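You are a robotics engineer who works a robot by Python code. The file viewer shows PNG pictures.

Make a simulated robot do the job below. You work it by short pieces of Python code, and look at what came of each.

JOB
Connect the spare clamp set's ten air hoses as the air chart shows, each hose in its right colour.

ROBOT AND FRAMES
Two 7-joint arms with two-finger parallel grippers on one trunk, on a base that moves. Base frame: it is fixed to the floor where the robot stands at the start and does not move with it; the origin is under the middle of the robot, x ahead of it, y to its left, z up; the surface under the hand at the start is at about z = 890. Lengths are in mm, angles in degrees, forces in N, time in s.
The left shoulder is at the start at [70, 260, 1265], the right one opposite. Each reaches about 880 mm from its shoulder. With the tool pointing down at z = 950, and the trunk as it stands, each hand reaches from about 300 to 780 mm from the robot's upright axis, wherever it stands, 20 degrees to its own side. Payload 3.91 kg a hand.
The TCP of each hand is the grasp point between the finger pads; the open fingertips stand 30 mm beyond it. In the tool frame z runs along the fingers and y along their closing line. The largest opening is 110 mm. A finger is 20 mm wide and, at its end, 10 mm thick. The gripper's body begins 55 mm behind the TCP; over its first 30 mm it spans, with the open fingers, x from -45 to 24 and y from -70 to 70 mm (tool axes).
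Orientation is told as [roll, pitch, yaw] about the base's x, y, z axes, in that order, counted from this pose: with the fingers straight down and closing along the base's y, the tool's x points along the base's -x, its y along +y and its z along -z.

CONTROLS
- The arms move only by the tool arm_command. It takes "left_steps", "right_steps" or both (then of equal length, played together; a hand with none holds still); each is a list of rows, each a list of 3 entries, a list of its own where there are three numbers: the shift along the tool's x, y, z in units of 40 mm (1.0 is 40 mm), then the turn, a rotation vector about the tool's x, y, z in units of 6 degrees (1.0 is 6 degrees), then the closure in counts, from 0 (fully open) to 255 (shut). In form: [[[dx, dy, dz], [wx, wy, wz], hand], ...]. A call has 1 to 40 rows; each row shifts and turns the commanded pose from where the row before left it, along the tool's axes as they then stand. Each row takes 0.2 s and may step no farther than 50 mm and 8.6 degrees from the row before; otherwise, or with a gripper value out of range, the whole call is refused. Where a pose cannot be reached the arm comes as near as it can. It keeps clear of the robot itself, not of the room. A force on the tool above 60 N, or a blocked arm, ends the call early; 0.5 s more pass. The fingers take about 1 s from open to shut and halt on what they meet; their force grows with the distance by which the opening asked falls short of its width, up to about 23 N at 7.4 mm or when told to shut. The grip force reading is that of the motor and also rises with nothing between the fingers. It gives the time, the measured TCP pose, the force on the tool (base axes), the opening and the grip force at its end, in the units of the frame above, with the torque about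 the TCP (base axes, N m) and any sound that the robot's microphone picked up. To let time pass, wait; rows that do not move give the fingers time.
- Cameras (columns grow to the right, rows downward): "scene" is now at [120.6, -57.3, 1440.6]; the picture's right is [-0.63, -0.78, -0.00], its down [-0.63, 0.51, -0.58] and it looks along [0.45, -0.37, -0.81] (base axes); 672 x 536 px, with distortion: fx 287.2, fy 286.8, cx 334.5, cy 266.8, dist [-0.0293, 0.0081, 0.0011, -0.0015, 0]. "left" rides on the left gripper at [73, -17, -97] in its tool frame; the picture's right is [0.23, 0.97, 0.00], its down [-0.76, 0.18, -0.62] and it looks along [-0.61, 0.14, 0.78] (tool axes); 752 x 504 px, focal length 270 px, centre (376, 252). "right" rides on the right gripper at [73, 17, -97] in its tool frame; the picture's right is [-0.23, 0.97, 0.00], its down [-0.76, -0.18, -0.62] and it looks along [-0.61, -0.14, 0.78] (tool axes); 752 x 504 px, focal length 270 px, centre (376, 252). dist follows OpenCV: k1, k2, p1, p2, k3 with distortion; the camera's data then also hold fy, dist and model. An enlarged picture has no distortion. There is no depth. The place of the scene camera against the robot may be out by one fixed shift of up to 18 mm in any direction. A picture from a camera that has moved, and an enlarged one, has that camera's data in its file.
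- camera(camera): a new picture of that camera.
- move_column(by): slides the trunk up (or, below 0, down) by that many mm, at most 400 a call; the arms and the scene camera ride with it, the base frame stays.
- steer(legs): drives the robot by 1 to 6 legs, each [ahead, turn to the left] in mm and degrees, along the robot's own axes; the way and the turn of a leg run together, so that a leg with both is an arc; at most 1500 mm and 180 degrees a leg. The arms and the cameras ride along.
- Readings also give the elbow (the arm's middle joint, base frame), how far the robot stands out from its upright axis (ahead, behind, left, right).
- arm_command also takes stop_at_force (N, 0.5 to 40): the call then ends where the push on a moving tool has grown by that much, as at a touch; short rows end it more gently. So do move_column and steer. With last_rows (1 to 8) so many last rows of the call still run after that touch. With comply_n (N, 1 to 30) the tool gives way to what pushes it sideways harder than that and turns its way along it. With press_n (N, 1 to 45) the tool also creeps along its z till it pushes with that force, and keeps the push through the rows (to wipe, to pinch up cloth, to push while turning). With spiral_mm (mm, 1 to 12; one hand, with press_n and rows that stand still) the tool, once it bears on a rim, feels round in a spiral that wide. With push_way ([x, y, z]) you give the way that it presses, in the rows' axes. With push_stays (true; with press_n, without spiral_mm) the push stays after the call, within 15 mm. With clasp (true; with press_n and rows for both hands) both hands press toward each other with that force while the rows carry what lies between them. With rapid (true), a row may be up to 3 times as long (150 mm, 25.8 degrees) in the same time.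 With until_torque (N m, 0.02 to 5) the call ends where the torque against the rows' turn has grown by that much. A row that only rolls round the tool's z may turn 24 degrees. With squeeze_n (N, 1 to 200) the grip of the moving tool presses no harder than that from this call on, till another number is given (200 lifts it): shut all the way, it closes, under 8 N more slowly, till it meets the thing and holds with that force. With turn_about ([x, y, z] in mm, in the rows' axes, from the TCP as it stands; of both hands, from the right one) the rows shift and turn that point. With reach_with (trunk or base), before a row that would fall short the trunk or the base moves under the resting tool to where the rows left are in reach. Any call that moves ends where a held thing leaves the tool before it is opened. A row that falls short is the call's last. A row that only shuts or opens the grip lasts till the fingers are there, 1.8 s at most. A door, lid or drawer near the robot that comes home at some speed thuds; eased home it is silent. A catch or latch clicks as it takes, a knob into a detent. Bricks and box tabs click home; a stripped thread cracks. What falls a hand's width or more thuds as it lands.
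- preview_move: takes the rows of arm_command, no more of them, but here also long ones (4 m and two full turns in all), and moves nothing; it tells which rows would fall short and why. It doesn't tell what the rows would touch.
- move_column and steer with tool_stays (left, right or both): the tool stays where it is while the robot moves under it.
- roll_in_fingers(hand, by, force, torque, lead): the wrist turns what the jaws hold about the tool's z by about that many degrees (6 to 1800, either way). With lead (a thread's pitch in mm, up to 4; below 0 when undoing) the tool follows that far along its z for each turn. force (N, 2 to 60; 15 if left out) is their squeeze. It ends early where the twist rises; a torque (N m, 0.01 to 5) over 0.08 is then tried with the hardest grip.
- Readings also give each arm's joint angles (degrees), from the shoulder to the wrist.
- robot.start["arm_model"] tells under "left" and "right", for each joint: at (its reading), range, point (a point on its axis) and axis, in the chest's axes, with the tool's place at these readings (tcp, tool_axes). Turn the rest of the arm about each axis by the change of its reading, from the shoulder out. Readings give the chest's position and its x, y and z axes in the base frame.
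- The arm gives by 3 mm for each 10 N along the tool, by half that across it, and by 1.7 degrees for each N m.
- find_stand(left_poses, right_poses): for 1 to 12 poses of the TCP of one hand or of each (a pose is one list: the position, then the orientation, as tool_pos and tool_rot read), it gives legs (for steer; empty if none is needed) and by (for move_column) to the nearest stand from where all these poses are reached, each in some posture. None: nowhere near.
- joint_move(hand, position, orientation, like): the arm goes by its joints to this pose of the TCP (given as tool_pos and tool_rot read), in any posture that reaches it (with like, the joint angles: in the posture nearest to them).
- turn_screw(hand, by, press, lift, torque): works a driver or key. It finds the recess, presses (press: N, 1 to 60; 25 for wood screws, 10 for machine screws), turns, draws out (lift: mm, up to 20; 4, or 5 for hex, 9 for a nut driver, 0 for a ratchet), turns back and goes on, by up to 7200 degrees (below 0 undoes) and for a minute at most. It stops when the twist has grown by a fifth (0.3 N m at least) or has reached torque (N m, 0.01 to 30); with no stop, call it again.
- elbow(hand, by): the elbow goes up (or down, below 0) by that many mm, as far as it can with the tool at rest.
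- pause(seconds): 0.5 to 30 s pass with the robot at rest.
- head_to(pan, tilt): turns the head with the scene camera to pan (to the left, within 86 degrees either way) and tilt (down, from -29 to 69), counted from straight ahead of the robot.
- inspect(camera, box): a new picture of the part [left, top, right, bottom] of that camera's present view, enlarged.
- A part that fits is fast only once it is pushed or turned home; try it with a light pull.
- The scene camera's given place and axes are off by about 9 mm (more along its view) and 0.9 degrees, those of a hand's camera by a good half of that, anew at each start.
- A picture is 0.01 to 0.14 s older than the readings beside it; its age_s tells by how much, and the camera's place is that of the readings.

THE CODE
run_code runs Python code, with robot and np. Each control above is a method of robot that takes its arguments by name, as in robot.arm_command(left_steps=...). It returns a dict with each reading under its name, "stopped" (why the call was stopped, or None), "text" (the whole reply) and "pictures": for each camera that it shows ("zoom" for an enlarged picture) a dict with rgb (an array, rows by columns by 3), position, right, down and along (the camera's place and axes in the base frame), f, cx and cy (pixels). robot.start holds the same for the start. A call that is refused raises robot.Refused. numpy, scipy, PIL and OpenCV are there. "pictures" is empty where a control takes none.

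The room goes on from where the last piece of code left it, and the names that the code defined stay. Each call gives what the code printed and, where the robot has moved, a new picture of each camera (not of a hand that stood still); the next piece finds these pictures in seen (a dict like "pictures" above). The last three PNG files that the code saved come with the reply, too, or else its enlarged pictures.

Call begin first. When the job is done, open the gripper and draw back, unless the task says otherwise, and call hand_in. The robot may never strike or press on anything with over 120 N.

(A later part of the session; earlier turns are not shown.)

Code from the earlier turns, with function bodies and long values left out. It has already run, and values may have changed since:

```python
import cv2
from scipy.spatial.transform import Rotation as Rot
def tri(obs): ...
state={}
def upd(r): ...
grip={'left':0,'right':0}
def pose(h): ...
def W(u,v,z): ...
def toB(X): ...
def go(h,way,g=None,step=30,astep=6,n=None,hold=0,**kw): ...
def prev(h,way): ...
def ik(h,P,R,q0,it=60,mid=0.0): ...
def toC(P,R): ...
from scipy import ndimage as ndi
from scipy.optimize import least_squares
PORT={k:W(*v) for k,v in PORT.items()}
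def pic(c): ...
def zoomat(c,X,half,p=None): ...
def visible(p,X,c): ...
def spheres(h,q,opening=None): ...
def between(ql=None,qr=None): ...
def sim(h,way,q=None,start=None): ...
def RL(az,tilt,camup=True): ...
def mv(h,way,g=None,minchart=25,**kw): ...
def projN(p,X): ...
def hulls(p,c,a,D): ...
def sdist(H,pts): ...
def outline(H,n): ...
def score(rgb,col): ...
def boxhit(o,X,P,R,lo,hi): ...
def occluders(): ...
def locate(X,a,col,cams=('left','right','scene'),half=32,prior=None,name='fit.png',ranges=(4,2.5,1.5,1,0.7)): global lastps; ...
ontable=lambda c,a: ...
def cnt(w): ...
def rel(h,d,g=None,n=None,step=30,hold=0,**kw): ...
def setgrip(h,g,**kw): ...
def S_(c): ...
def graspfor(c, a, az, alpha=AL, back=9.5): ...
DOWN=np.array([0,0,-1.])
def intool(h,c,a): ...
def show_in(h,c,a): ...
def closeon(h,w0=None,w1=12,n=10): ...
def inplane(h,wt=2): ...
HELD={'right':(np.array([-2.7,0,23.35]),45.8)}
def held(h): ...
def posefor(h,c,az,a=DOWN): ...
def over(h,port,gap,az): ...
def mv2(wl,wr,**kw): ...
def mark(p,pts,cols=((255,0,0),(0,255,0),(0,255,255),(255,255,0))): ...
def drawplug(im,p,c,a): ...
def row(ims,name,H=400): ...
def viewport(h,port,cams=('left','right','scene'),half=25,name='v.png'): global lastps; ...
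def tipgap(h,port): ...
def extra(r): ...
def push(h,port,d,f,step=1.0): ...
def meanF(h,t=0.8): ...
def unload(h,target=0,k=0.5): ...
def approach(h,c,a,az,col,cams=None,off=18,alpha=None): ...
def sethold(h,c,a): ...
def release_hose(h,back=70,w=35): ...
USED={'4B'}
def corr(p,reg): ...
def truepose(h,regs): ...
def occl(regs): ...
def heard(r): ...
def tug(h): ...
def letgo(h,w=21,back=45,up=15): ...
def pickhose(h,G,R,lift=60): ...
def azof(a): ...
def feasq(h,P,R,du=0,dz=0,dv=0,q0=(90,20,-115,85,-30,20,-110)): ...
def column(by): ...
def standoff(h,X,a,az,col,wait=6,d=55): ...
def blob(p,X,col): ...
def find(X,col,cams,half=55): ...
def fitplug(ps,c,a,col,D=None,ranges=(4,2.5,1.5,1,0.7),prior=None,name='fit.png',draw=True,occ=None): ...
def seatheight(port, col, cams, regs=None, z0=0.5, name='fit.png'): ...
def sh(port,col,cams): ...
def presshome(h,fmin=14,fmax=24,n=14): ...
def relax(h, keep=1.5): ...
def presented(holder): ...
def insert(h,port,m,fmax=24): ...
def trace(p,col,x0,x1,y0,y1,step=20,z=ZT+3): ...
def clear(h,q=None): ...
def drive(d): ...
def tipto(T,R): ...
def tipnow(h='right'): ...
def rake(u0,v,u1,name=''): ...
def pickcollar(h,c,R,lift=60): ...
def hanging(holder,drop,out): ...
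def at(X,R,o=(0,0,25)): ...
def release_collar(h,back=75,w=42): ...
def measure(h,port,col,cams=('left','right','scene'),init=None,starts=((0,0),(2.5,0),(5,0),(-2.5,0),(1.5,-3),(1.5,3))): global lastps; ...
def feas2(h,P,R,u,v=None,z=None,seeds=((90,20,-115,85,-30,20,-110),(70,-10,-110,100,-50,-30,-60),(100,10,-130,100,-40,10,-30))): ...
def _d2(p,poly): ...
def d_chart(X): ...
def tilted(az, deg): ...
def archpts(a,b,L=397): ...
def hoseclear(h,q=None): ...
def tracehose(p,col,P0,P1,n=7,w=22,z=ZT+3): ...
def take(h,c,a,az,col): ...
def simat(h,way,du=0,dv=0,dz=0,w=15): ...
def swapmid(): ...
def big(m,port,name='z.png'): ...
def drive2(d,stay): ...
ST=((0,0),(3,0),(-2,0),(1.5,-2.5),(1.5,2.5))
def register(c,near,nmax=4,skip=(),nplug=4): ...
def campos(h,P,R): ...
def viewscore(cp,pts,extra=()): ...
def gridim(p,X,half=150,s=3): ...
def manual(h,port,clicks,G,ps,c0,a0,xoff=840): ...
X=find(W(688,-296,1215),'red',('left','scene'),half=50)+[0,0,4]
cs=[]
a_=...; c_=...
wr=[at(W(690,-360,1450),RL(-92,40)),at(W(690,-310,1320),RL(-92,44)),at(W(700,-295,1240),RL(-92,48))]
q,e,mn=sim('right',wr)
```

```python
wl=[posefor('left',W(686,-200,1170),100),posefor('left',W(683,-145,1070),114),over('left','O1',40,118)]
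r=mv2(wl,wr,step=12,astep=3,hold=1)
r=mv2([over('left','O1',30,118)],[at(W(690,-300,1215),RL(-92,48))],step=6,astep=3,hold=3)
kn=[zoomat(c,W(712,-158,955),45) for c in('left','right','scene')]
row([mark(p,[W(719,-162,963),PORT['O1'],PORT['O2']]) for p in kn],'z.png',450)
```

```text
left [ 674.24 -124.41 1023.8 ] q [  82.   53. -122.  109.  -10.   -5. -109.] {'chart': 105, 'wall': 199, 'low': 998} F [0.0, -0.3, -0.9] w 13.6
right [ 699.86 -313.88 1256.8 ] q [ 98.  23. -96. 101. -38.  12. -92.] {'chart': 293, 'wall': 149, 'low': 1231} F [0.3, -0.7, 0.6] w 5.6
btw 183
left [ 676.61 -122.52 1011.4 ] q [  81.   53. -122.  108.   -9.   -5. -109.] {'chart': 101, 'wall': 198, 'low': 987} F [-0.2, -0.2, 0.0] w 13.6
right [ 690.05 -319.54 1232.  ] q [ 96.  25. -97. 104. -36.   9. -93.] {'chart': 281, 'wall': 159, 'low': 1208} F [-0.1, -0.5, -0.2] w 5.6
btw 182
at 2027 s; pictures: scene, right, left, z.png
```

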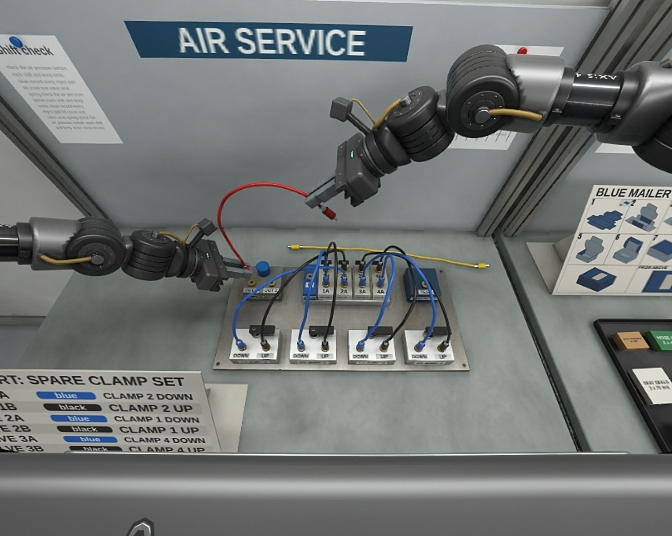

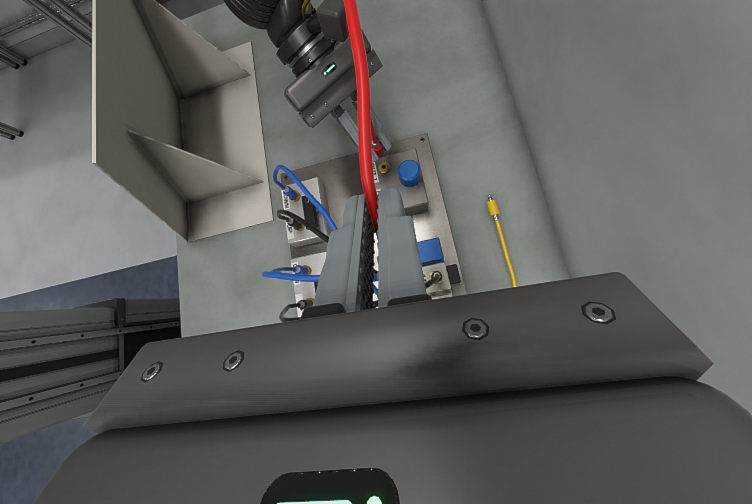

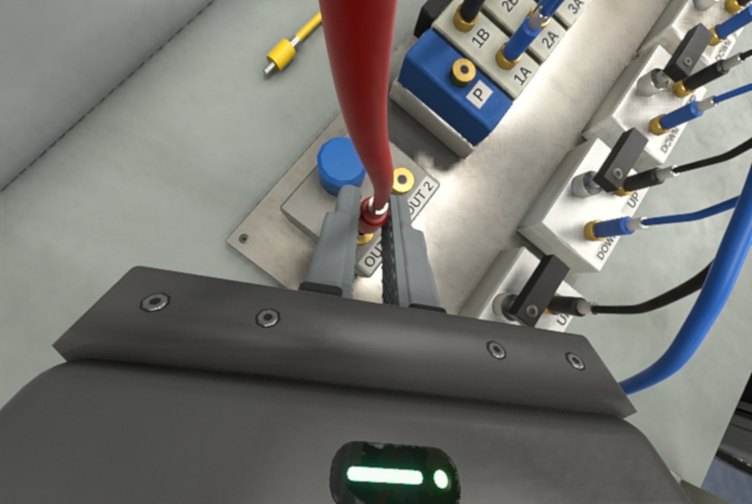

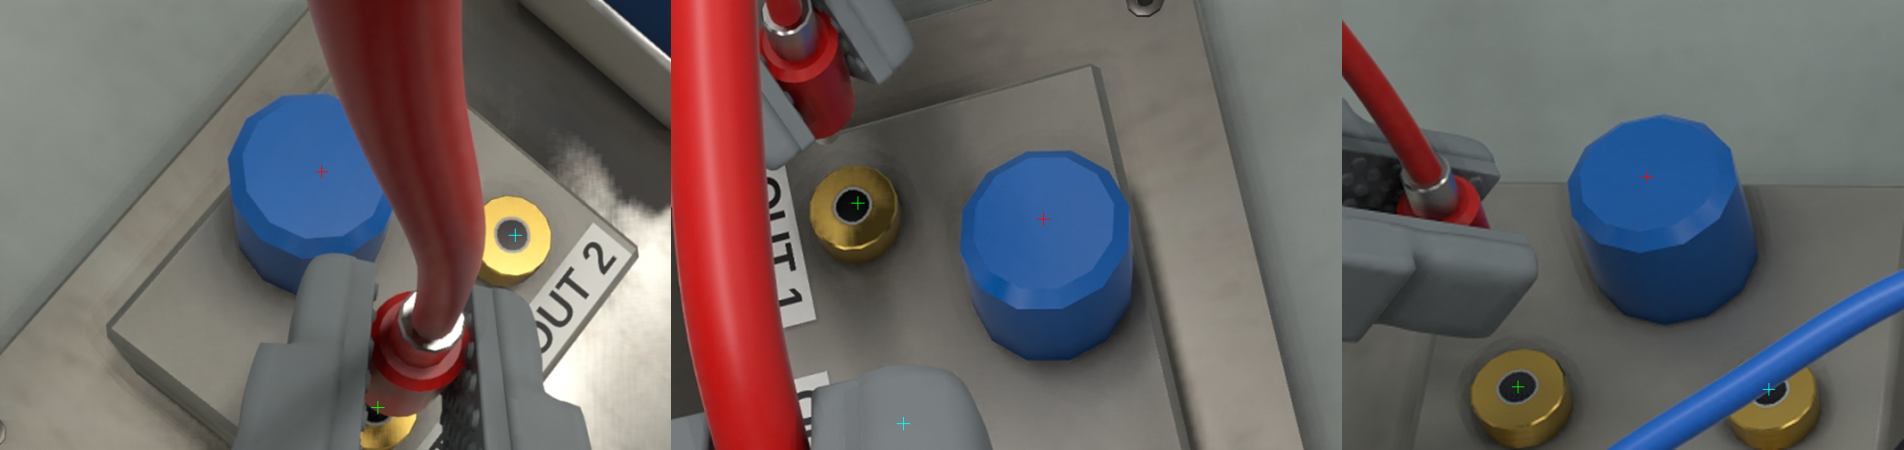

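```python
obs=[]
for p,(x,y) in zip(kn,[(312,168),(375,223),(311,173)]):
    s=p['rgb'].shape[0]/450;obs.append((p,x*s,y*s))
K,e=tri(obs);print('knob top',toB(K),e,'radius',168/2*(504/450)*((K-kn[1]['position'])@kn[1]['along'])/kn[1]['f'])
r=mv2([over('left','O1',8,118)],[at(W(715,-285,1210),RL(-92,48))],step=6,astep=3,hold=3)
m=measure('left','O1','red',starts=ST);big(m,'O1')
```

```text
knob top [ 720.4  -162.34  961.7 ] [0.8620209695162547, 1.0219368521502492, 0.5492378930710952] radius 16.426762819037652
left [ 674.77 -126.03  990.9 ] q [  78.   51. -122.  105.   -6.   -4. -111.] {'chart': 89, 'wall': 199, 'low': 966} F [-1.2, 0.3, 0.4] w 13.6
right [ 713.56 -303.59 1226.4 ] q [ 95.  21. -97.  97. -36.  12. -95.] {'chart': 293, 'wall': 136, 'low': 1203} F [-0.8, 0.6, -0.3] w 5.6
btw 174
 reg left ['O2', 'P', 'C1U*', '1A*', 'C2D*', 'C2U*'] [0.19 0.06 0.66] [-0.05  0.02 -0.09] res [0.06, 0.06, 0.17, 0.14, 0.17, 0.15]
 reg right ['C2D*'] [-0.18  0.07  0.11] [ 0.01  0.01 -0.  ] res [0.01]
 reg scene ['C1D*', 'C1U*', '1A*', 'C2D*'] [-0.03  0.01  0.04] [-0.    0.01 -0.  ] res [0.09, 0.12, 0.06, 0.08]
   start 0 0 76 [-1.58 -0.81  9.45]
   start 3 0 75 [-1.55 -0.8   9.43]
   start -2 0 83 [-1.58 -0.77  9.65]
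   start 1.5 -2.5 89 [ 2.11 -8.06  9.28]
   start 1.5 2.5 73 [-1.62 -0.73  9.52]
in tool [-1.12  0.13 24.8 ] alpha 32.8 side -0.2 [(62, 114), (14, 60), (13, 26)] 
tip-port [ 2.11 -8.06  9.28] axis deg [  5.86 -10.71]
at 2029 s; pictures: scene, right, left, fit.png
```

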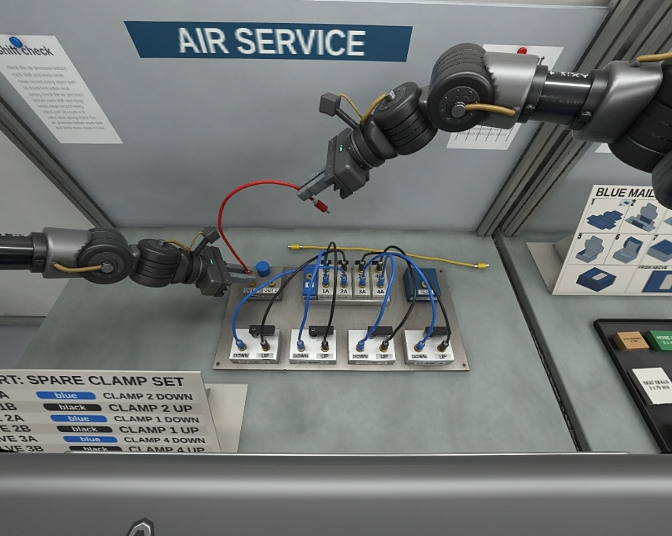

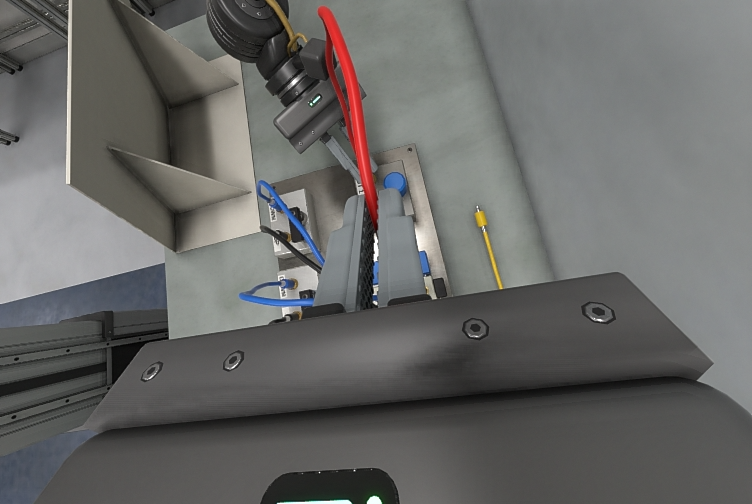

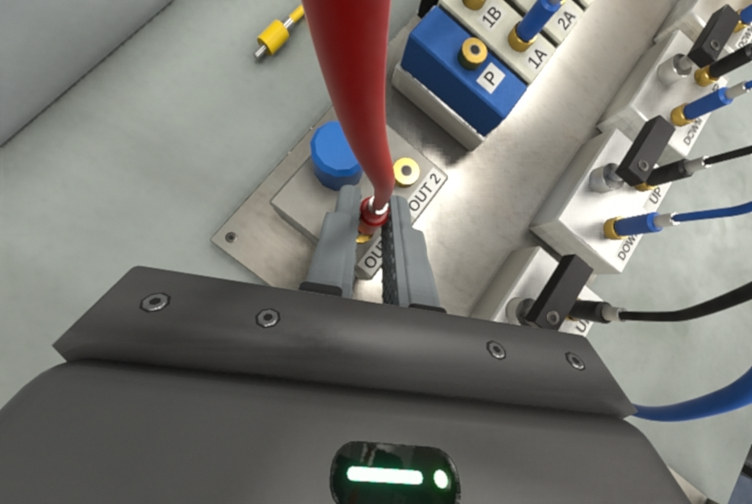

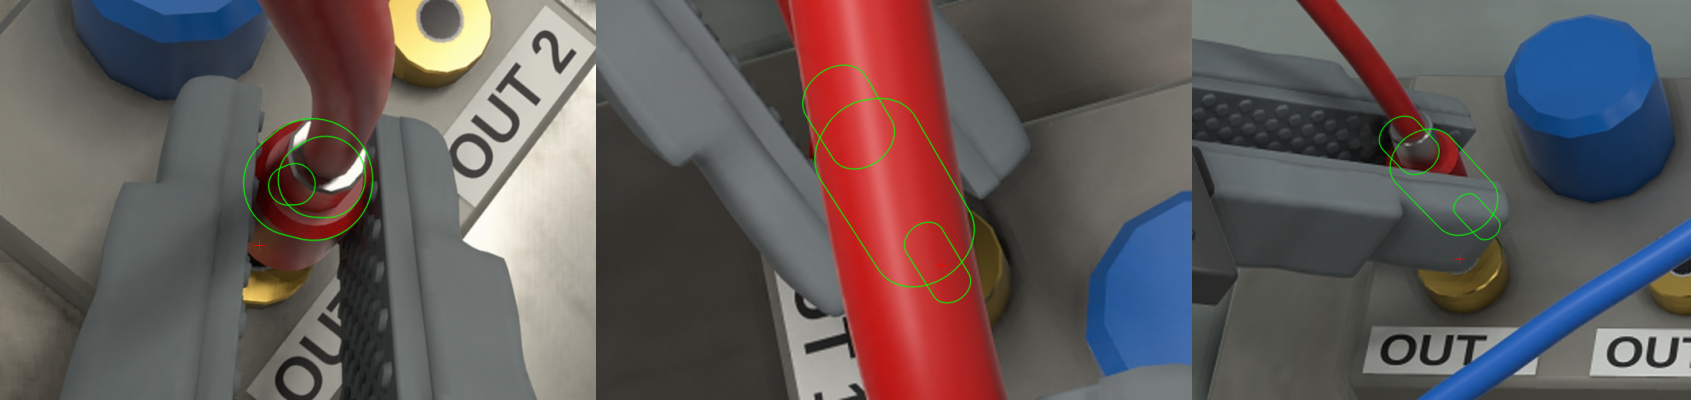

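```python
r=mv('right',[at(W(768,-285,1205),RL(-92,48))],step=8,hold=3)
m=measure('left','O1','red',starts=ST[:3]);big(m,'O1')
```

```text
right [ 767.64 -302.96 1221.9 ] q [  95.   17.  -99.   83.  -36.   20. -101.] pred [  95.   17.  -99.   83.  -36.   20. -101.] {'chart': 334, 'wall': 82, 'low': 1197} btw 186 F [-0.7, 0.7, 0.1]
 reg left ['P', 'C1U*', '1A*', 'C2D*', 'C2U*'] [-0.15  0.13  0.68] [-0.06 -0.01 -0.04] res [0.01, 0.23, 0.15, 0.14, 0.12]
 reg right ['C1D*', 'C2D*'] [-0.13 -0.34 -0.58] [-0.04 -0.    0.03] res [0.12, 0.09]
 reg scene ['C1D*', 'C1U*', '1A*', 'C2D*'] [-0.03  0.04  0.04] [-0.  0. -0.] res [0.11, 0.13, 0.07, 0.09]
   start 0 0 99 [-1.08 -1.32  8.84]
   start 3 0 95 [-1.12 -1.25  8.69]
   start -2 0 101 [-1.04 -1.37  8.93]
in tool [-2.45 -0.39 23.35] alpha 45.1 side -0.2 [(24, 71), (51, 67), (26, 26)] 
tip-port [-1.04 -1.37  8.93] axis deg [ 0.19 -0.  ]
at 2031 s; pictures: scene, right, fit.png
```

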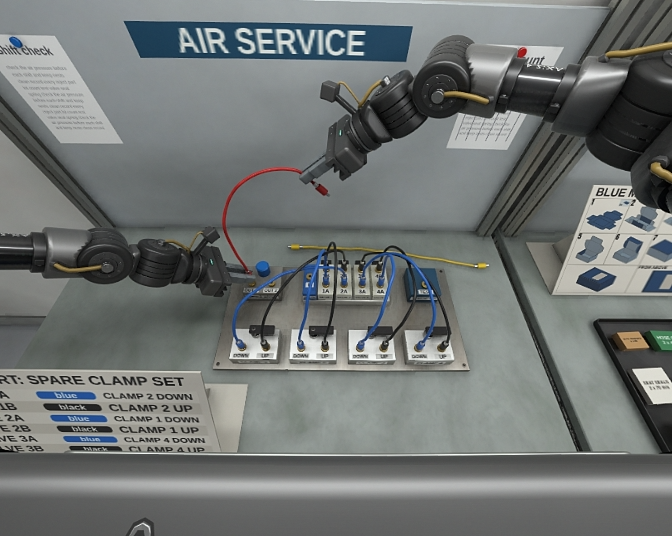

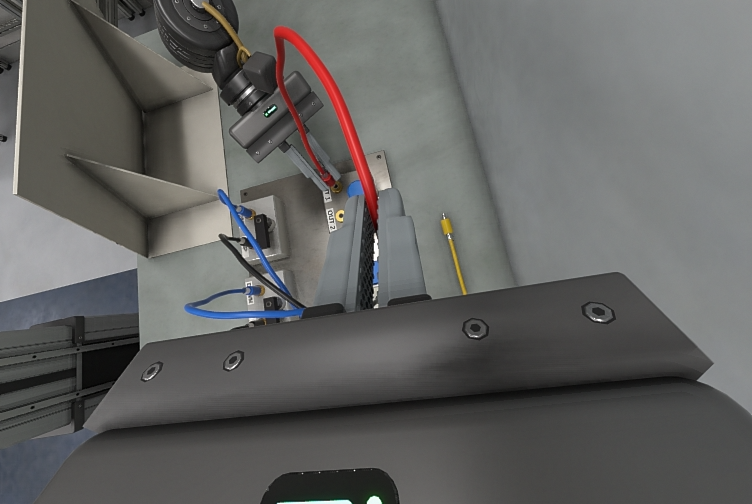

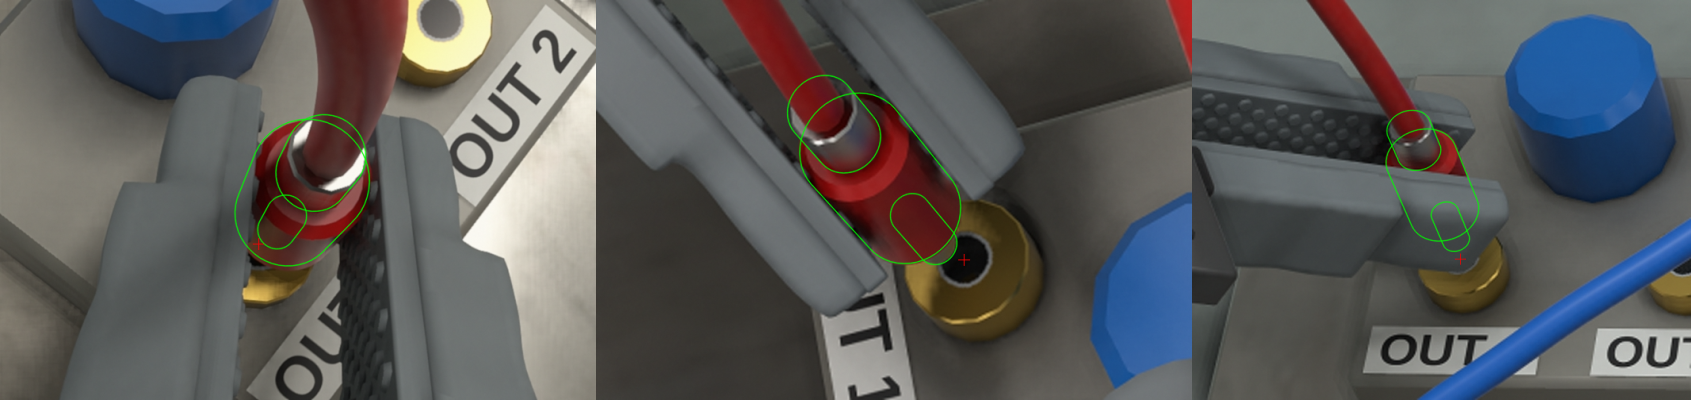

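```python
m['tip']=PORT['O1']+W(-1.25,-1.3,8.9)
ok=insert('left','O1',m);print(ok)
z=zoomat('left',PORT['O1']+[0,0,15],35);z2=zoomat('right',PORT['O1']+[0,0,15],35);row([z['rgb'],z2['rgb']],'z.png',450)
```

```text
depth:force ['1.3:0.2', '2.5:2.1', '4.7:3.0', '5.8:6.7', '6.0:8.6', '7.6:11.2', '10.2:8.7 snap', '11.6:11.1', '11.6:15.2']
  rest [ 1.36 -1.36  0.9 ]
True
at 2052 s; pictures: scene, left, z.png
```

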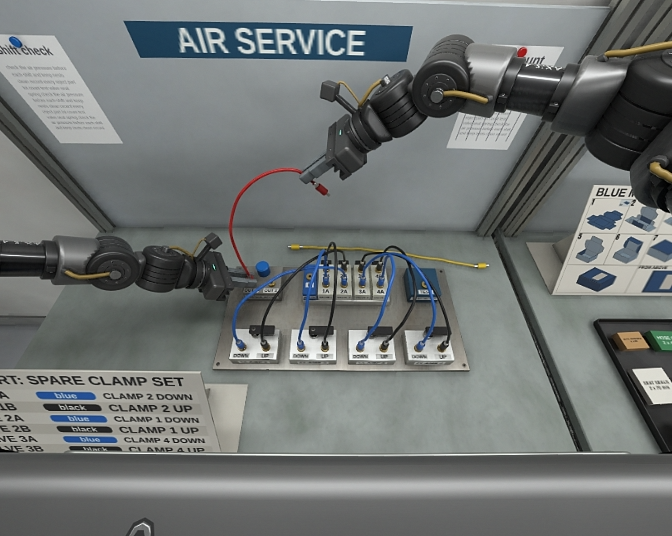

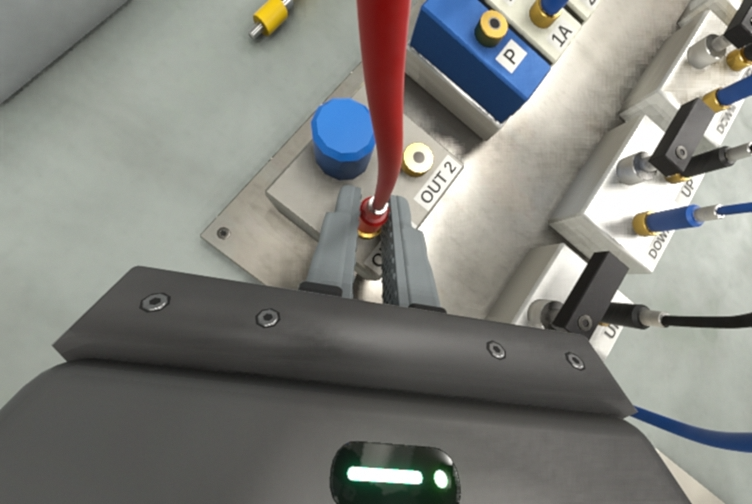

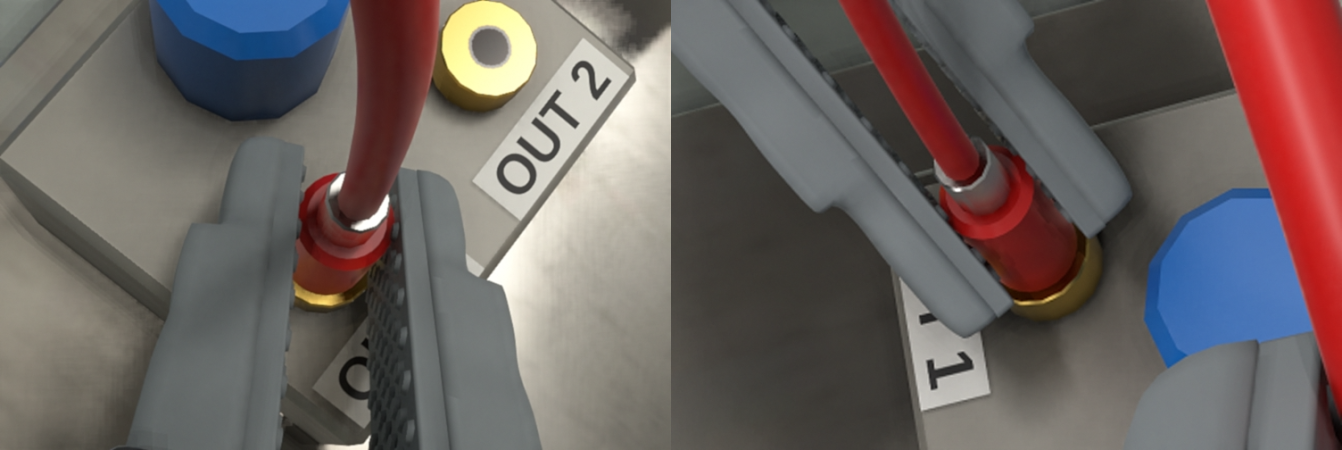

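```python
r=letgo('left',w=21,up=10);USED.add('O1')
r=mv('left',[(W(650,-40,1060),RL(112,45)),(W(720,10,1130),RL(90,45))],step=15,hold=1)
print('O1',sh('O1','red',('left','right')))
way=[at(W(745,-270,1195),RL(-90,62)),at(W(722,-262,1178),RL(-88,76))]
q,e,mn=sim('right',way);print(q,e,mn,hoseclear('right',q))
r=mv('right',way,step=8,astep=3,hold=2)
c0,a0=presented('right');print(toB(c0),toB(a0))
for az in(40,45,50,55):
    P,R=graspfor(c0,a0,az);q,e,mn=sim('left',[(W(790,-60,1150),RL(65,45)),(P,R)]);print(az,q,e,mn)
```

```text
left w 21.0 []
left [ 723.05    9.76 1130.5 ] q [ 100.   55. -124.   82.  -36.   47. -138.] pred [ 103.   55. -129.   83.  -32.   48. -136.] {'chart': 199, 'wall': 125, 'low': 1105} btw 275 F [-0.5, -0.3, 0.0]
O1 (np.float64(0.54), [(70, 90), (73, 89)])
[  74.   24.  -92.   89.  -13.   23. -112.] 0.0 {'chart': 287, 'wall': 92, 'low': 1154, 'other': 247} {'4B': 79, '4A': 67, '3A': 78, '3B': 104, '2A': 91, '2B': 77, '1A': 57, '1B': 47}
right [ 723.23 -285.21 1182.7 ] q [  74.   24.  -92.   89.  -13.   23. -112.] pred [  74.   24.  -92.   89.  -13.   23. -112.] {'chart': 287, 'wall': 122, 'low': 1153} btw 247 F [0.8, 0.3, -0.4]
[ 721.85 -274.21 1131.55] [ 0.01 -0.24 -0.97]
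40 [  96.   14. -128.   61.  -30.   75. -160.] 0.1 {'chart': 189, 'wall': 26, 'low': 1112, 'other': 7}
45 [  95.   17. -124.   64.  -31.   71. -156.] 0.1 {'chart': 187, 'wall': 26, 'low': 1112, 'other': 8}
50 [  93.   20. -119.   67.  -33.   66. -153.] 0.1 {'chart': 184, 'wall': 26, 'low': 1112, 'other': 8}
55 [  92.   24. -115.   71.  -33.   61. -149.] 0.1 {'chart': 180, 'wall': 26, 'low': 1112, 'other': 9}
at 2062 s; pictures: scene, right, left, fit.png
```

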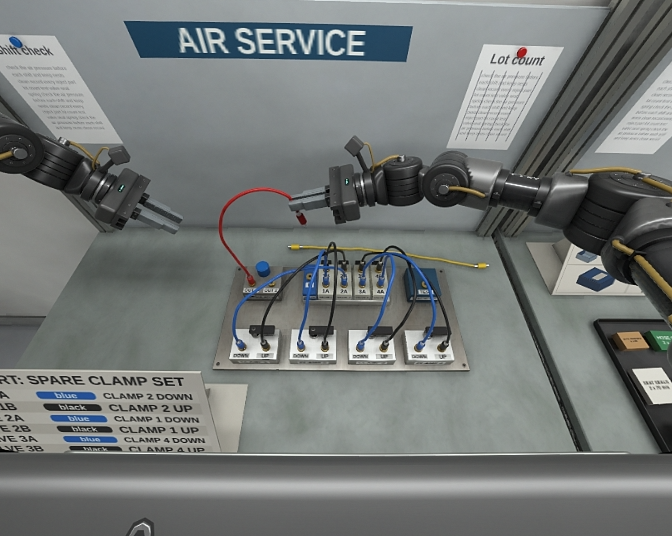

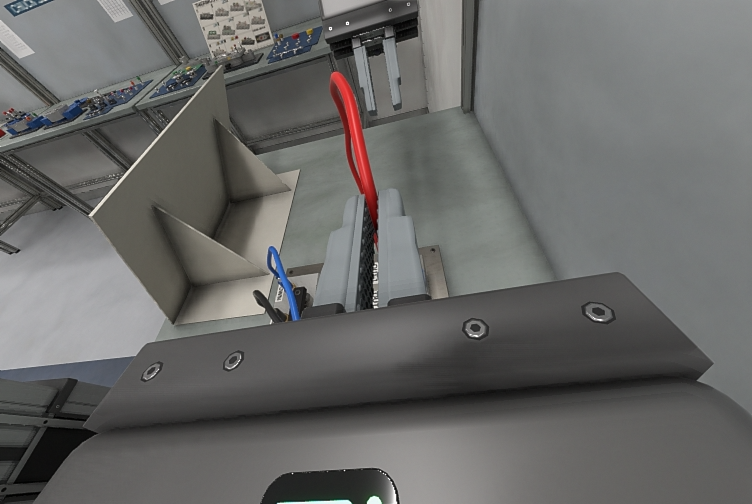

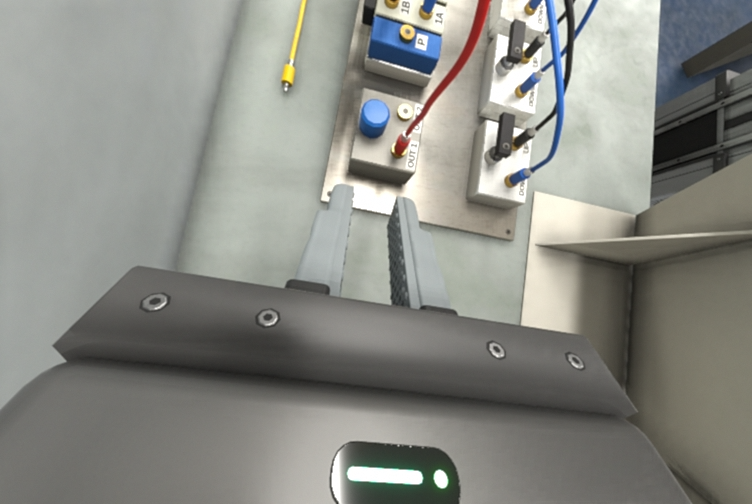

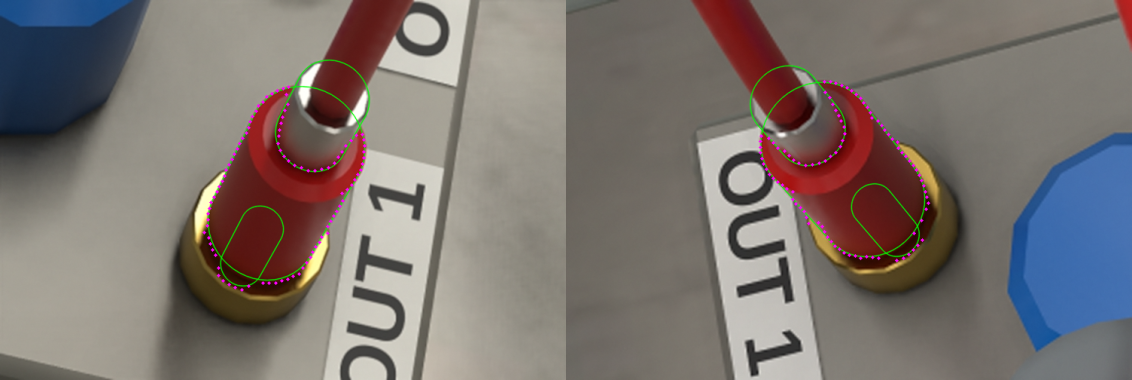

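```python
def recon(col,P0,P1,ps,n=14,init=None,L=None):
    # spline between two known points, fitted to the colour masks of several pictures
    dts=[]
    for p in ps:
        msk=score(p['rgb'],col)>0.45;dts.append(ndi.distance_transform_edt(~msk)-ndi.distance_transform_edt(msk)*0.5)
    from scipy.interpolate import CubicSpline
    t=np.linspace(0,1,len(init)+2);tt=np.linspace(0,1,60)
    def curve(x):return CubicSpline(t,np.vstack([P0,x.reshape(-1,3),P1]))(tt)
    def res(x):
        C=curve(x);r=[]
        for p,d in zip(ps,dts):
            dep=(C-p['position'])@p['along'];uv=projN(p,C);ok=np.array([visible(p,X,p['cam']) if p['rgb'].shape[1] and 'zoom' not in p else True for X in C])
            v=ndi.map_coordinates(d,[uv[:,1],uv[:,0]],order=1,mode='nearest');r.append(np.maximum(v+1,0)*np.abs(dep)/p['f']*ok)
        s=np.linalg.norm(np.diff(C,axis=0),axis=1);r.append((s-s.mean())*0.5);r.append(np.diff(C,3,axis=0).ravel()*2)
        return np.concatenate(r)
    s=least_squares(res,np.array(init).ravel(),loss='soft_l1',f_scale=3,diff_step=1e-3);C=curve(s.x)
    print('length',np.linalg.norm(np.diff(C,axis=0),axis=1).sum().round());return C
ps=[pic('scene'),pic('right'),pic('left')];P,R=pose('right')
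C=recon('red',PORT['O1']+[0,0,33],P+R@[10,-1,25],ps,init=[W(680,-122,1035),W(675,-108,1100),W(680,-125,1165),W(695,-170,1205),W(710,-225,1215)])
print(np.round([toB(x) for x in C[::5]]))
ims=[]
for p in ps:
    im=p['rgb'].copy()
    for uv in projN(p,C):
        if np.all(np.abs(uv)<2000):cv2.circle(im,(int(uv[0]),int(uv[1])),1,(0,255,0),-1)
    ims.append(im)
row(ims,'z.png',450)
def cdist(h,q,C,w=42):
    s=spheres(h,q,w);d=np.linalg.norm(s[:,None,:3]-C[None],axis=2)-s[:,None,3]-3;return round(d.min()),round(d[:-8].min())
for az in(25,32,40,50):
    P,R=graspfor(c0,a0,az);q,e,mn=sim('left',[(W(790,-60,1150),RL(65,45)),(P,R)]);print(az,q,e,mn,clear('left',q),cdist('left',q,C))
```

```text
length 367.0
[[ 683. -137.  974.]
 [ 682. -133. 1008.]
 [ 683. -124. 1048.]
 [ 685. -116. 1087.]
 [ 687. -112. 1120.]
 [ 688. -117. 1144.]
 [ 690. -128. 1166.]
 [ 695. -144. 1190.]
 [ 701. -166. 1210.]
 [ 707. -196. 1217.]
 [ 713. -227. 1214.]
 [ 718. -251. 1202.]]
25 [  97.    5. -141.   53.  -23.   87. -167.] 0.1 {'chart': 193, 'wall': 15, 'low': 1112, 'other': 6} {'chart': 191, 'wall': 17, 'low': 1117} (31, 34)
32 [  97.    9. -135.   56.  -27.   82. -164.] 0.1 {'chart': 192, 'wall': 23, 'low': 1112, 'other': 6} {'chart': 192, 'wall': 23, 'low': 1123} (27, 27)
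40 [  96.   14. -128.   61.  -30.   75. -160.] 0.1 {'chart': 189, 'wall': 26, 'low': 1112, 'other': 7} {'chart': 191, 'wall': 35, 'low': 1125} (18, 18)
50 [  93.   20. -119.   67.  -33.   66. -153.] 0.1 {'chart': 184, 'wall': 26, 'low': 1112, 'other': 8} {'chart': 184, 'wall': 54, 'low': 1122} (9, 9)
at 2062 s; pictures: z.png
```

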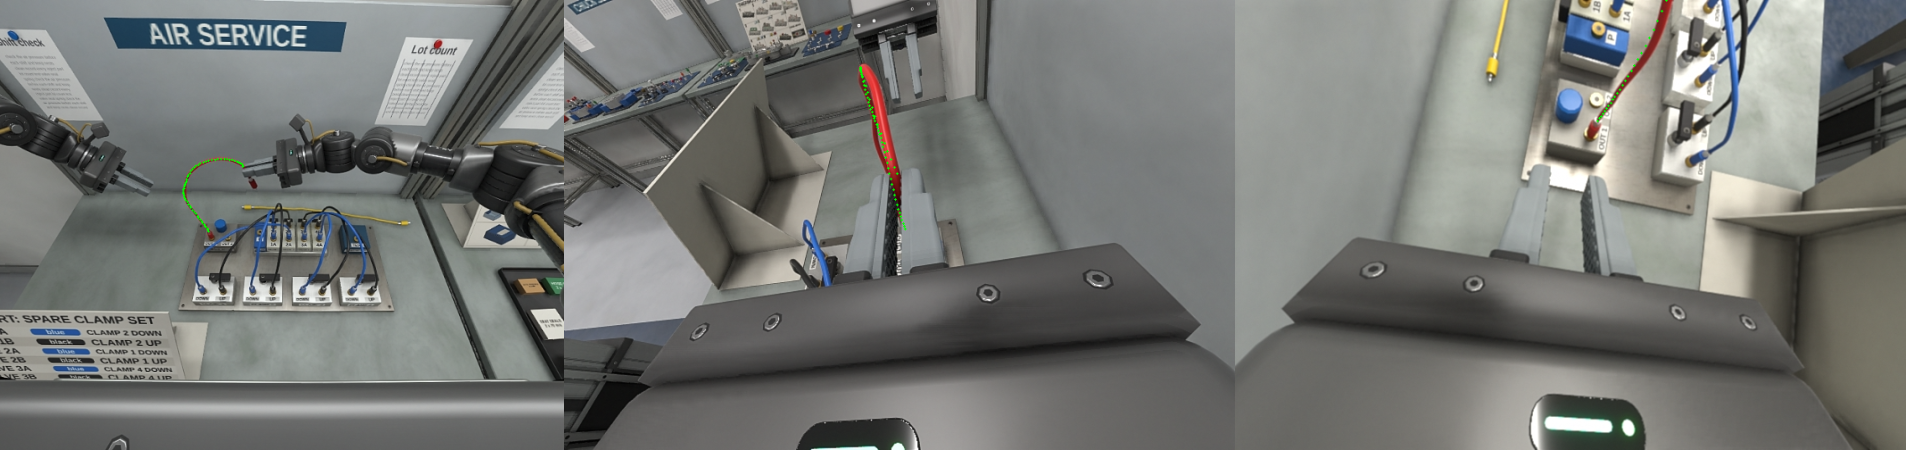

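```python
r=mv('right',[at(W(712,-266,1182),RL(-88,80))],step=6,astep=2,hold=2);print(hoseclear('right'))
ps=[pic('scene'),pic('right'),pic('left')];P,R=pose('right')
C=recon('red',PORT['O1']+[0,0,33],P+R@[10,-1,25],ps,init=C[10:51:10])
c0,a0=presented('right');print(toB(c0),toB(a0))
def pathclear(h,way,C,w=42):
    P,R=pose(h);q=state[h+'_joint angles'];out=[]
    for P1,R1 in way:
        rv=Rot.from_matrix(R.T@R1).as_rotvec();k=max(1,int(np.ceil(np.linalg.norm(P1-P)/15)));d=[];wl=[];ot=[];er_=0
        for i in range(1,k+1):
            p,r=toC(P+(P1-P)*i/k,R@Rot.from_rotvec(rv*i/k).as_matrix());q,ep,er,_=ik(h,p,r,q,it=25);er_=max(er_,ep,er)
            d.append(cdist(h,q,C,w)[0]);wl.append(clear(h,q)['wall']);ot.append(between(q,None) if h=='left' else between(None,q))
        out.append(dict(hose=min(d),wall=min(wl),other=min(ot),err=round(er_,1),q=q.round().tolist()));P,R=P1,R1
    return out
az=42;P,R=graspfor(c0,a0,az);Ps=P-R[:,2]*33-R[:,0]*8
way=[(W(750,0,1280),RL(80,42)),(Ps+W(5,45,85),RL(52,36)),(Ps,R)]
for o in pathclear('left',way+[(P,R)],C):print(o)
print(prev('left',way+[(P,R)]))
```

```text
right [ 712.8  -291.76 1186.6 ] q [  72.   26.  -91.   91.  -11.   23. -113.] pred [  71.   26.  -91.   91.  -10.   23. -113.] {'chart': 280, 'wall': 132, 'low': 1151} btw 253 F [-0.3, -0.1, 0.0]
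{'4B': 71, '4A': 57, '3A': 70, '3B': 97, '2A': 90, '2B': 78, '1A': 57, '1B': 46}
length 411.0
[ 711.38 -277.74 1136.2 ] [ 0.   -0.18 -0.98]
{'hose': 103, 'wall': 84, 'other': 241, 'err': np.float64(0.0), 'q': [120.0, 43.0, -134.0, 73.0, -50.0, 66.0, -146.0]}
{'hose': 11, 'wall': 56, 'other': 61, 'err': np.float64(0.0), 'q': [114.0, 18.0, -131.0, 72.0, -45.0, 65.0, -150.0]}
{'hose': -1, 'wall': 28, 'other': 9, 'err': np.float64(0.0), 'q': [98.0, 14.0, -129.0, 60.0, -33.0, 77.0, -159.0]}
{'hose': 0, 'wall': 35, 'other': 6, 'err': np.float64(0.0), 'q': [97.0, 15.0, -125.0, 66.0, -34.0, 70.0, -157.0]}
every row is in reach
at 2063 s; pictures: scene, right
```

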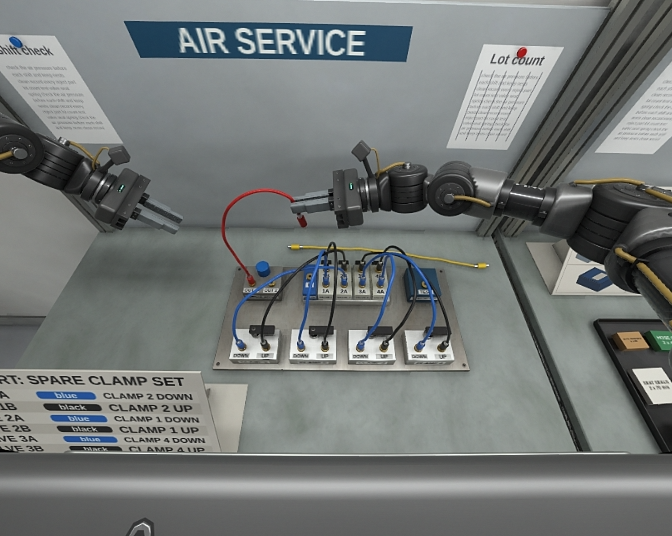

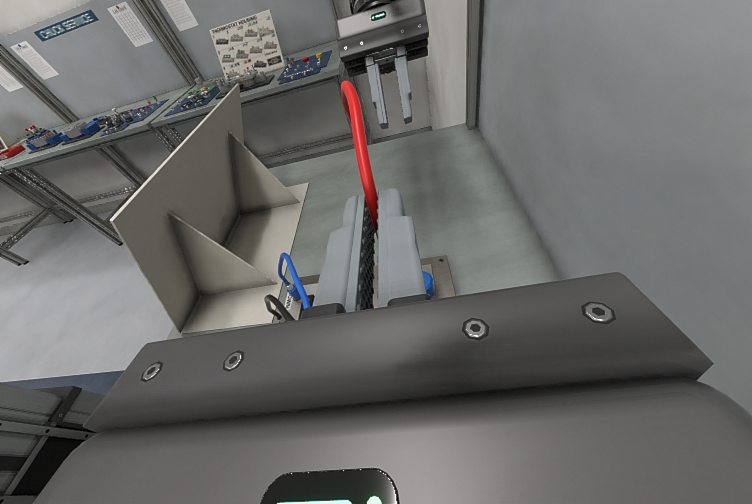

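```python
print(np.round([toB(x) for x in C[::6]]))
P,R=pose('right')
C=recon('red',PORT['O1']+[0,0,33],P+R@[10,-1,25],ps,init=[W(682,-126,1045),W(684,-114,1115),W(687,-128,1170),W(694,-170,1210),W(703,-225,1216)])
print(np.round([toB(x) for x in C[::6]]))
for az in(36,42):
    P,R=graspfor(c0,a0,az);Ps=P-R[:,2]*30-R[:,0]*8
    way=[(W(760,0,1290),RL(80,42)),(W(770,-170,1290),RL(55,36)),(Ps+W(8,15,70),RL(az+2,36)),(Ps,R)]
    for o in pathclear('left',way+[(P,R)],C,30):print(az,o)
```

```text
[[ 683. -137.  974.]
 [ 680. -128. 1121.]
 [ 682. -122. 1145.]
 [ 684. -120. 1124.]
 [ 683. -122. 1130.]
 [ 685. -131. 1163.]
 [ 696. -153. 1193.]
 [ 705. -183. 1211.]
 [ 709. -216. 1218.]
 [ 709. -246. 1210.]]
length 388.0
[[ 683. -137.  974.]
 [ 679. -126. 1114.]
 [ 685. -123. 1146.]
 [ 691. -124. 1136.]
 [ 688. -125. 1140.]
 [ 686. -132. 1166.]
 [ 695. -152. 1192.]
 [ 705. -181. 1210.]
 [ 709. -214. 1217.]
 [ 710. -246. 1210.]]
36 {'hose': 105, 'wall': 74, 'other': 242, 'err': np.float64(0.0), 'q': [120.0, 41.0, -135.0, 69.0, -50.0, 69.0, -146.0]}
36 {'hose': 62, 'wall': 40, 'other': 113, 'err': np.float64(0.0), 'q': [118.0, 17.0, -136.0, 66.0, -46.0, 73.0, -151.0]}
36 {'hose': 8, 'wall': 33, 'other': 31, 'err': np.float64(0.0), 'q': [113.0, 7.0, -140.0, 63.0, -39.0, 76.0, -159.0]}
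36 {'hose': 8, 'wall': 18, 'other': 6, 'err': np.float64(0.0), 'q': [99.0, 10.0, -135.0, 55.0, -31.0, 82.0, -163.0]}
36 {'hose': 5, 'wall': 26, 'other': 6, 'err': np.float64(0.0), 'q': [98.0, 11.0, -130.0, 62.0, -33.0, 75.0, -162.0]}
42 {'hose': 105, 'wall': 74, 'other': 242, 'err': np.float64(0.0), 'q': [120.0, 41.0, -135.0, 69.0, -50.0, 69.0, -146.0]}
42 {'hose': 62, 'wall': 40, 'other': 113, 'err': np.float64(0.0), 'q': [118.0, 17.0, -136.0, 66.0, -46.0, 73.0, -151.0]}
42 {'hose': 4, 'wall': 40, 'other': 31, 'err': np.float64(0.2), 'q': [113.0, 11.0, -135.0, 67.0, -42.0, 70.0, -154.0]}
42 {'hose': 6, 'wall': 30, 'other': 6, 'err': np.float64(0.0), 'q': [98.0, 14.0, -129.0, 60.0, -33.0, 76.0, -159.0]}
42 {'hose': -1, 'wall': 37, 'other': 6, 'err': np.float64(0.0), 'q': [97.0, 15.0, -125.0, 66.0, -34.0, 70.0, -157.0]}
at 2063 s; pictures: none, as the robot has not moved
```

```python
az=39;P,R=graspfor(c0,a0,az);Ps=P-R[:,2]*30-R[:,0]*8
way=[(W(760,0,1290),RL(80,42)),(W(770,-170,1290),RL(55,36)),(Ps+W(8,15,70),RL(az+2,36))]
r=mv('left',way,g=cnt(32),step=20,hold=1)
r=mv('left',[(Ps,R)],step=8,hold=3,stop_at_force=4)
c_,a_,inl=locate(c0,a0,'red',cams=('left','scene'),half=30,ranges=(7,4,2.5,1.5,1,0.7));print(toB(c_),toB(a_),inl)
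```

```text
left [ 749.8  -231.77 1234.1 ] q [ 113.    9. -138.   66.  -38.   73. -154.] pred [ 113.    9. -137.   65.  -41.   73. -157.] {'chart': 229, 'wall': 39, 'low': 1206} btw 30 F [0.3, 0.4, 0.5]
left [ 744.91 -246.46 1165.2 ] q [  99.   12. -133.   58.  -29.   79. -158.] pred [  99.   12. -133.   58.  -30.   79. -159.] {'chart': 199, 'wall': 25, 'low': 1139} btw 17 F [-0.6, -0.9, -0.4]
[ 711.11 -278.62 1137.19] [ 0.02 -0.24 -0.97] [(47, 49), (84, 85)]
at 2072 s; pictures: scene, left, fit.png
```

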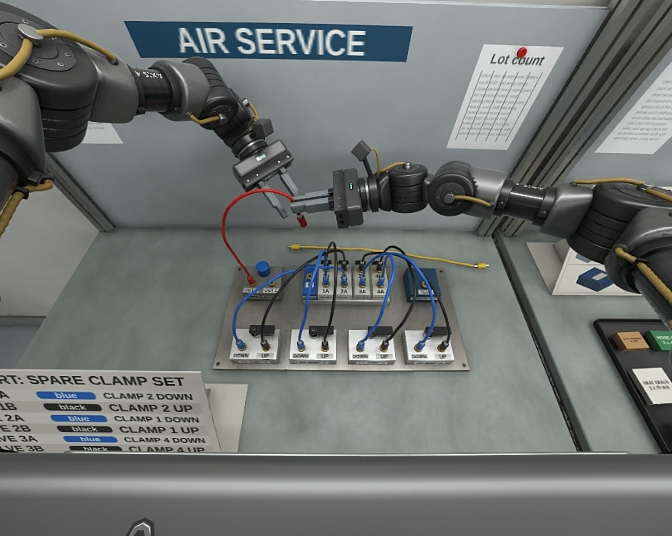

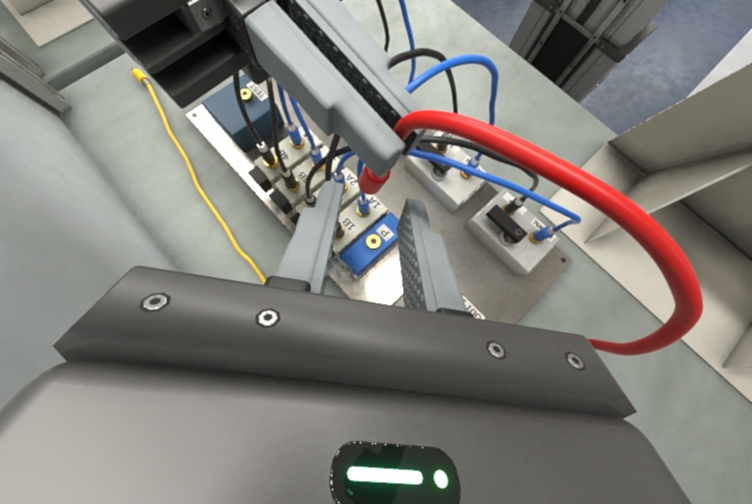

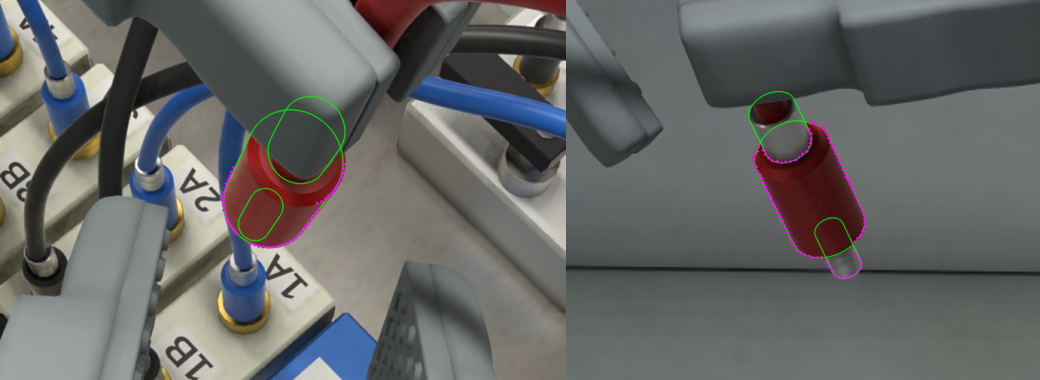

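```python
P,R=graspfor(c_,a_,az)
r=go('left',(P-R[:,2]*14-R[:,0]*5,R),step=5,astep=2,hold=1,stop_at_force=4);print(r['left_wrist_force'])
r=go('left',(P,R),step=3,hold=3,stop_at_force=4);print(r['left_wrist_force'],between(),clear('left'))
c2,a2,inl=locate(c_,a_,'red',cams=('left','scene'),half=28,ranges=(3,2,1.2,0.8,0.6));print(toB(c2),toB(a2),inl);show_in('left',c2,a2)
```

```text
[-0.2, 1.3, 0.3]
[-0.3, 0.1, -0.4] 7 {'chart': 195, 'wall': 49, 'low': 1127}
[ 711.71 -278.63 1136.67] [ 0.01 -0.25 -0.97] [(15, 21), (78, 85)]
in tool [-4.57 -0.1  23.35] alpha 45.3 side 0.1
at 2075 s; pictures: scene, left, fit.png
```

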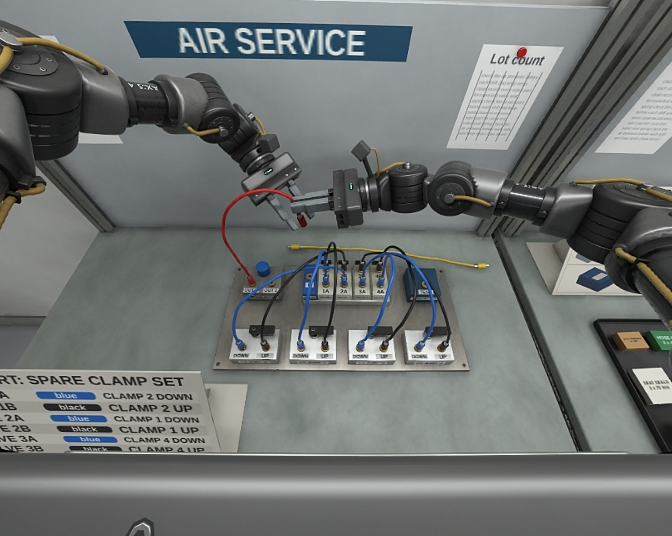

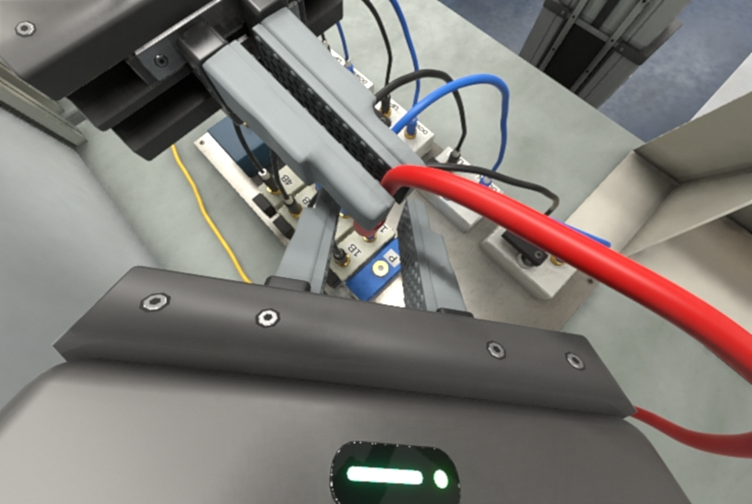

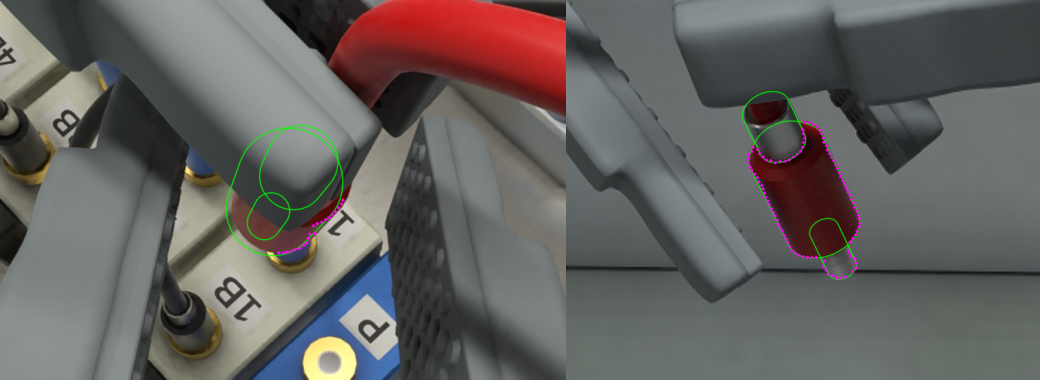

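```python
sethold('left',c2,a2);r=closeon('left')
if 12<r['left_gripper_width']<15.5:
    grip['right']=cnt(11);r=upd(robot.arm_command(right_steps=[[[0,0,0],[0,0,0],cnt(x)] for x in(6,9,11,11,11,11,11)]));print(r['right_gripper_width'])
    P,R=pose('right');r=go('right',(P-R[:,2]*25,R),step=5,stop_at_force=4);r=go('right',(P-R[:,2]*70+[0,0,25],R),step=12)
    print(state['left_gripper_width'],between())
for az in(40,48,56,64):
    q,e,mn=sim('left',[posefor('left',W(712,-270,1080),az),over('left','P',-12,az)]);print(az,q,e,mn,hoseclear('left',q),cdist('left',q,archpts('O1','P',400),15))
```

```text
held (array([-4.57,  0.  , 23.35]), 45.290089745660325)
left w 13.4 gf 22.8
10.7
13.4 68
40 [  82.    2. -140.   47.  -27.   68. -157.] 0.0 {'chart': 138, 'wall': 47, 'low': 955, 'other': 45} {'4B': 160, '4A': 162, '3A': 117, '3B': 114, '2A': 74, '2B': 62, '1A': 35, '1B': 26} (5, 15)
48 [  82.    7. -133.   54.  -28.   59. -153.] 0.0 {'chart': 140, 'wall': 55, 'low': 955, 'other': 50} {'4B': 155, '4A': 158, '3A': 113, '3B': 109, '2A': 70, '2B': 60, '1A': 32, '1B': 22} (3, 12)
56 [  81.   13. -126.   61.  -29.   50. -148.] 0.0 {'chart': 138, 'wall': 63, 'low': 955, 'other': 54} {'4B': 158, '4A': 161, '3A': 116, '3B': 113, '2A': 73, '2B': 64, '1A': 35, '1B': 24} (3, 8)
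64 [  79.   18. -121.   67.  -29.   42. -142.] 0.0 {'chart': 135, 'wall': 63, 'low': 955, 'other': 57} {'4B': 165, '4A': 167, '3A': 122, '3B': 120, '2A': 79, '2B': 64, '1A': 39, '1B': 33} (4, 4)
at 2083 s; pictures: scene, right, left
```

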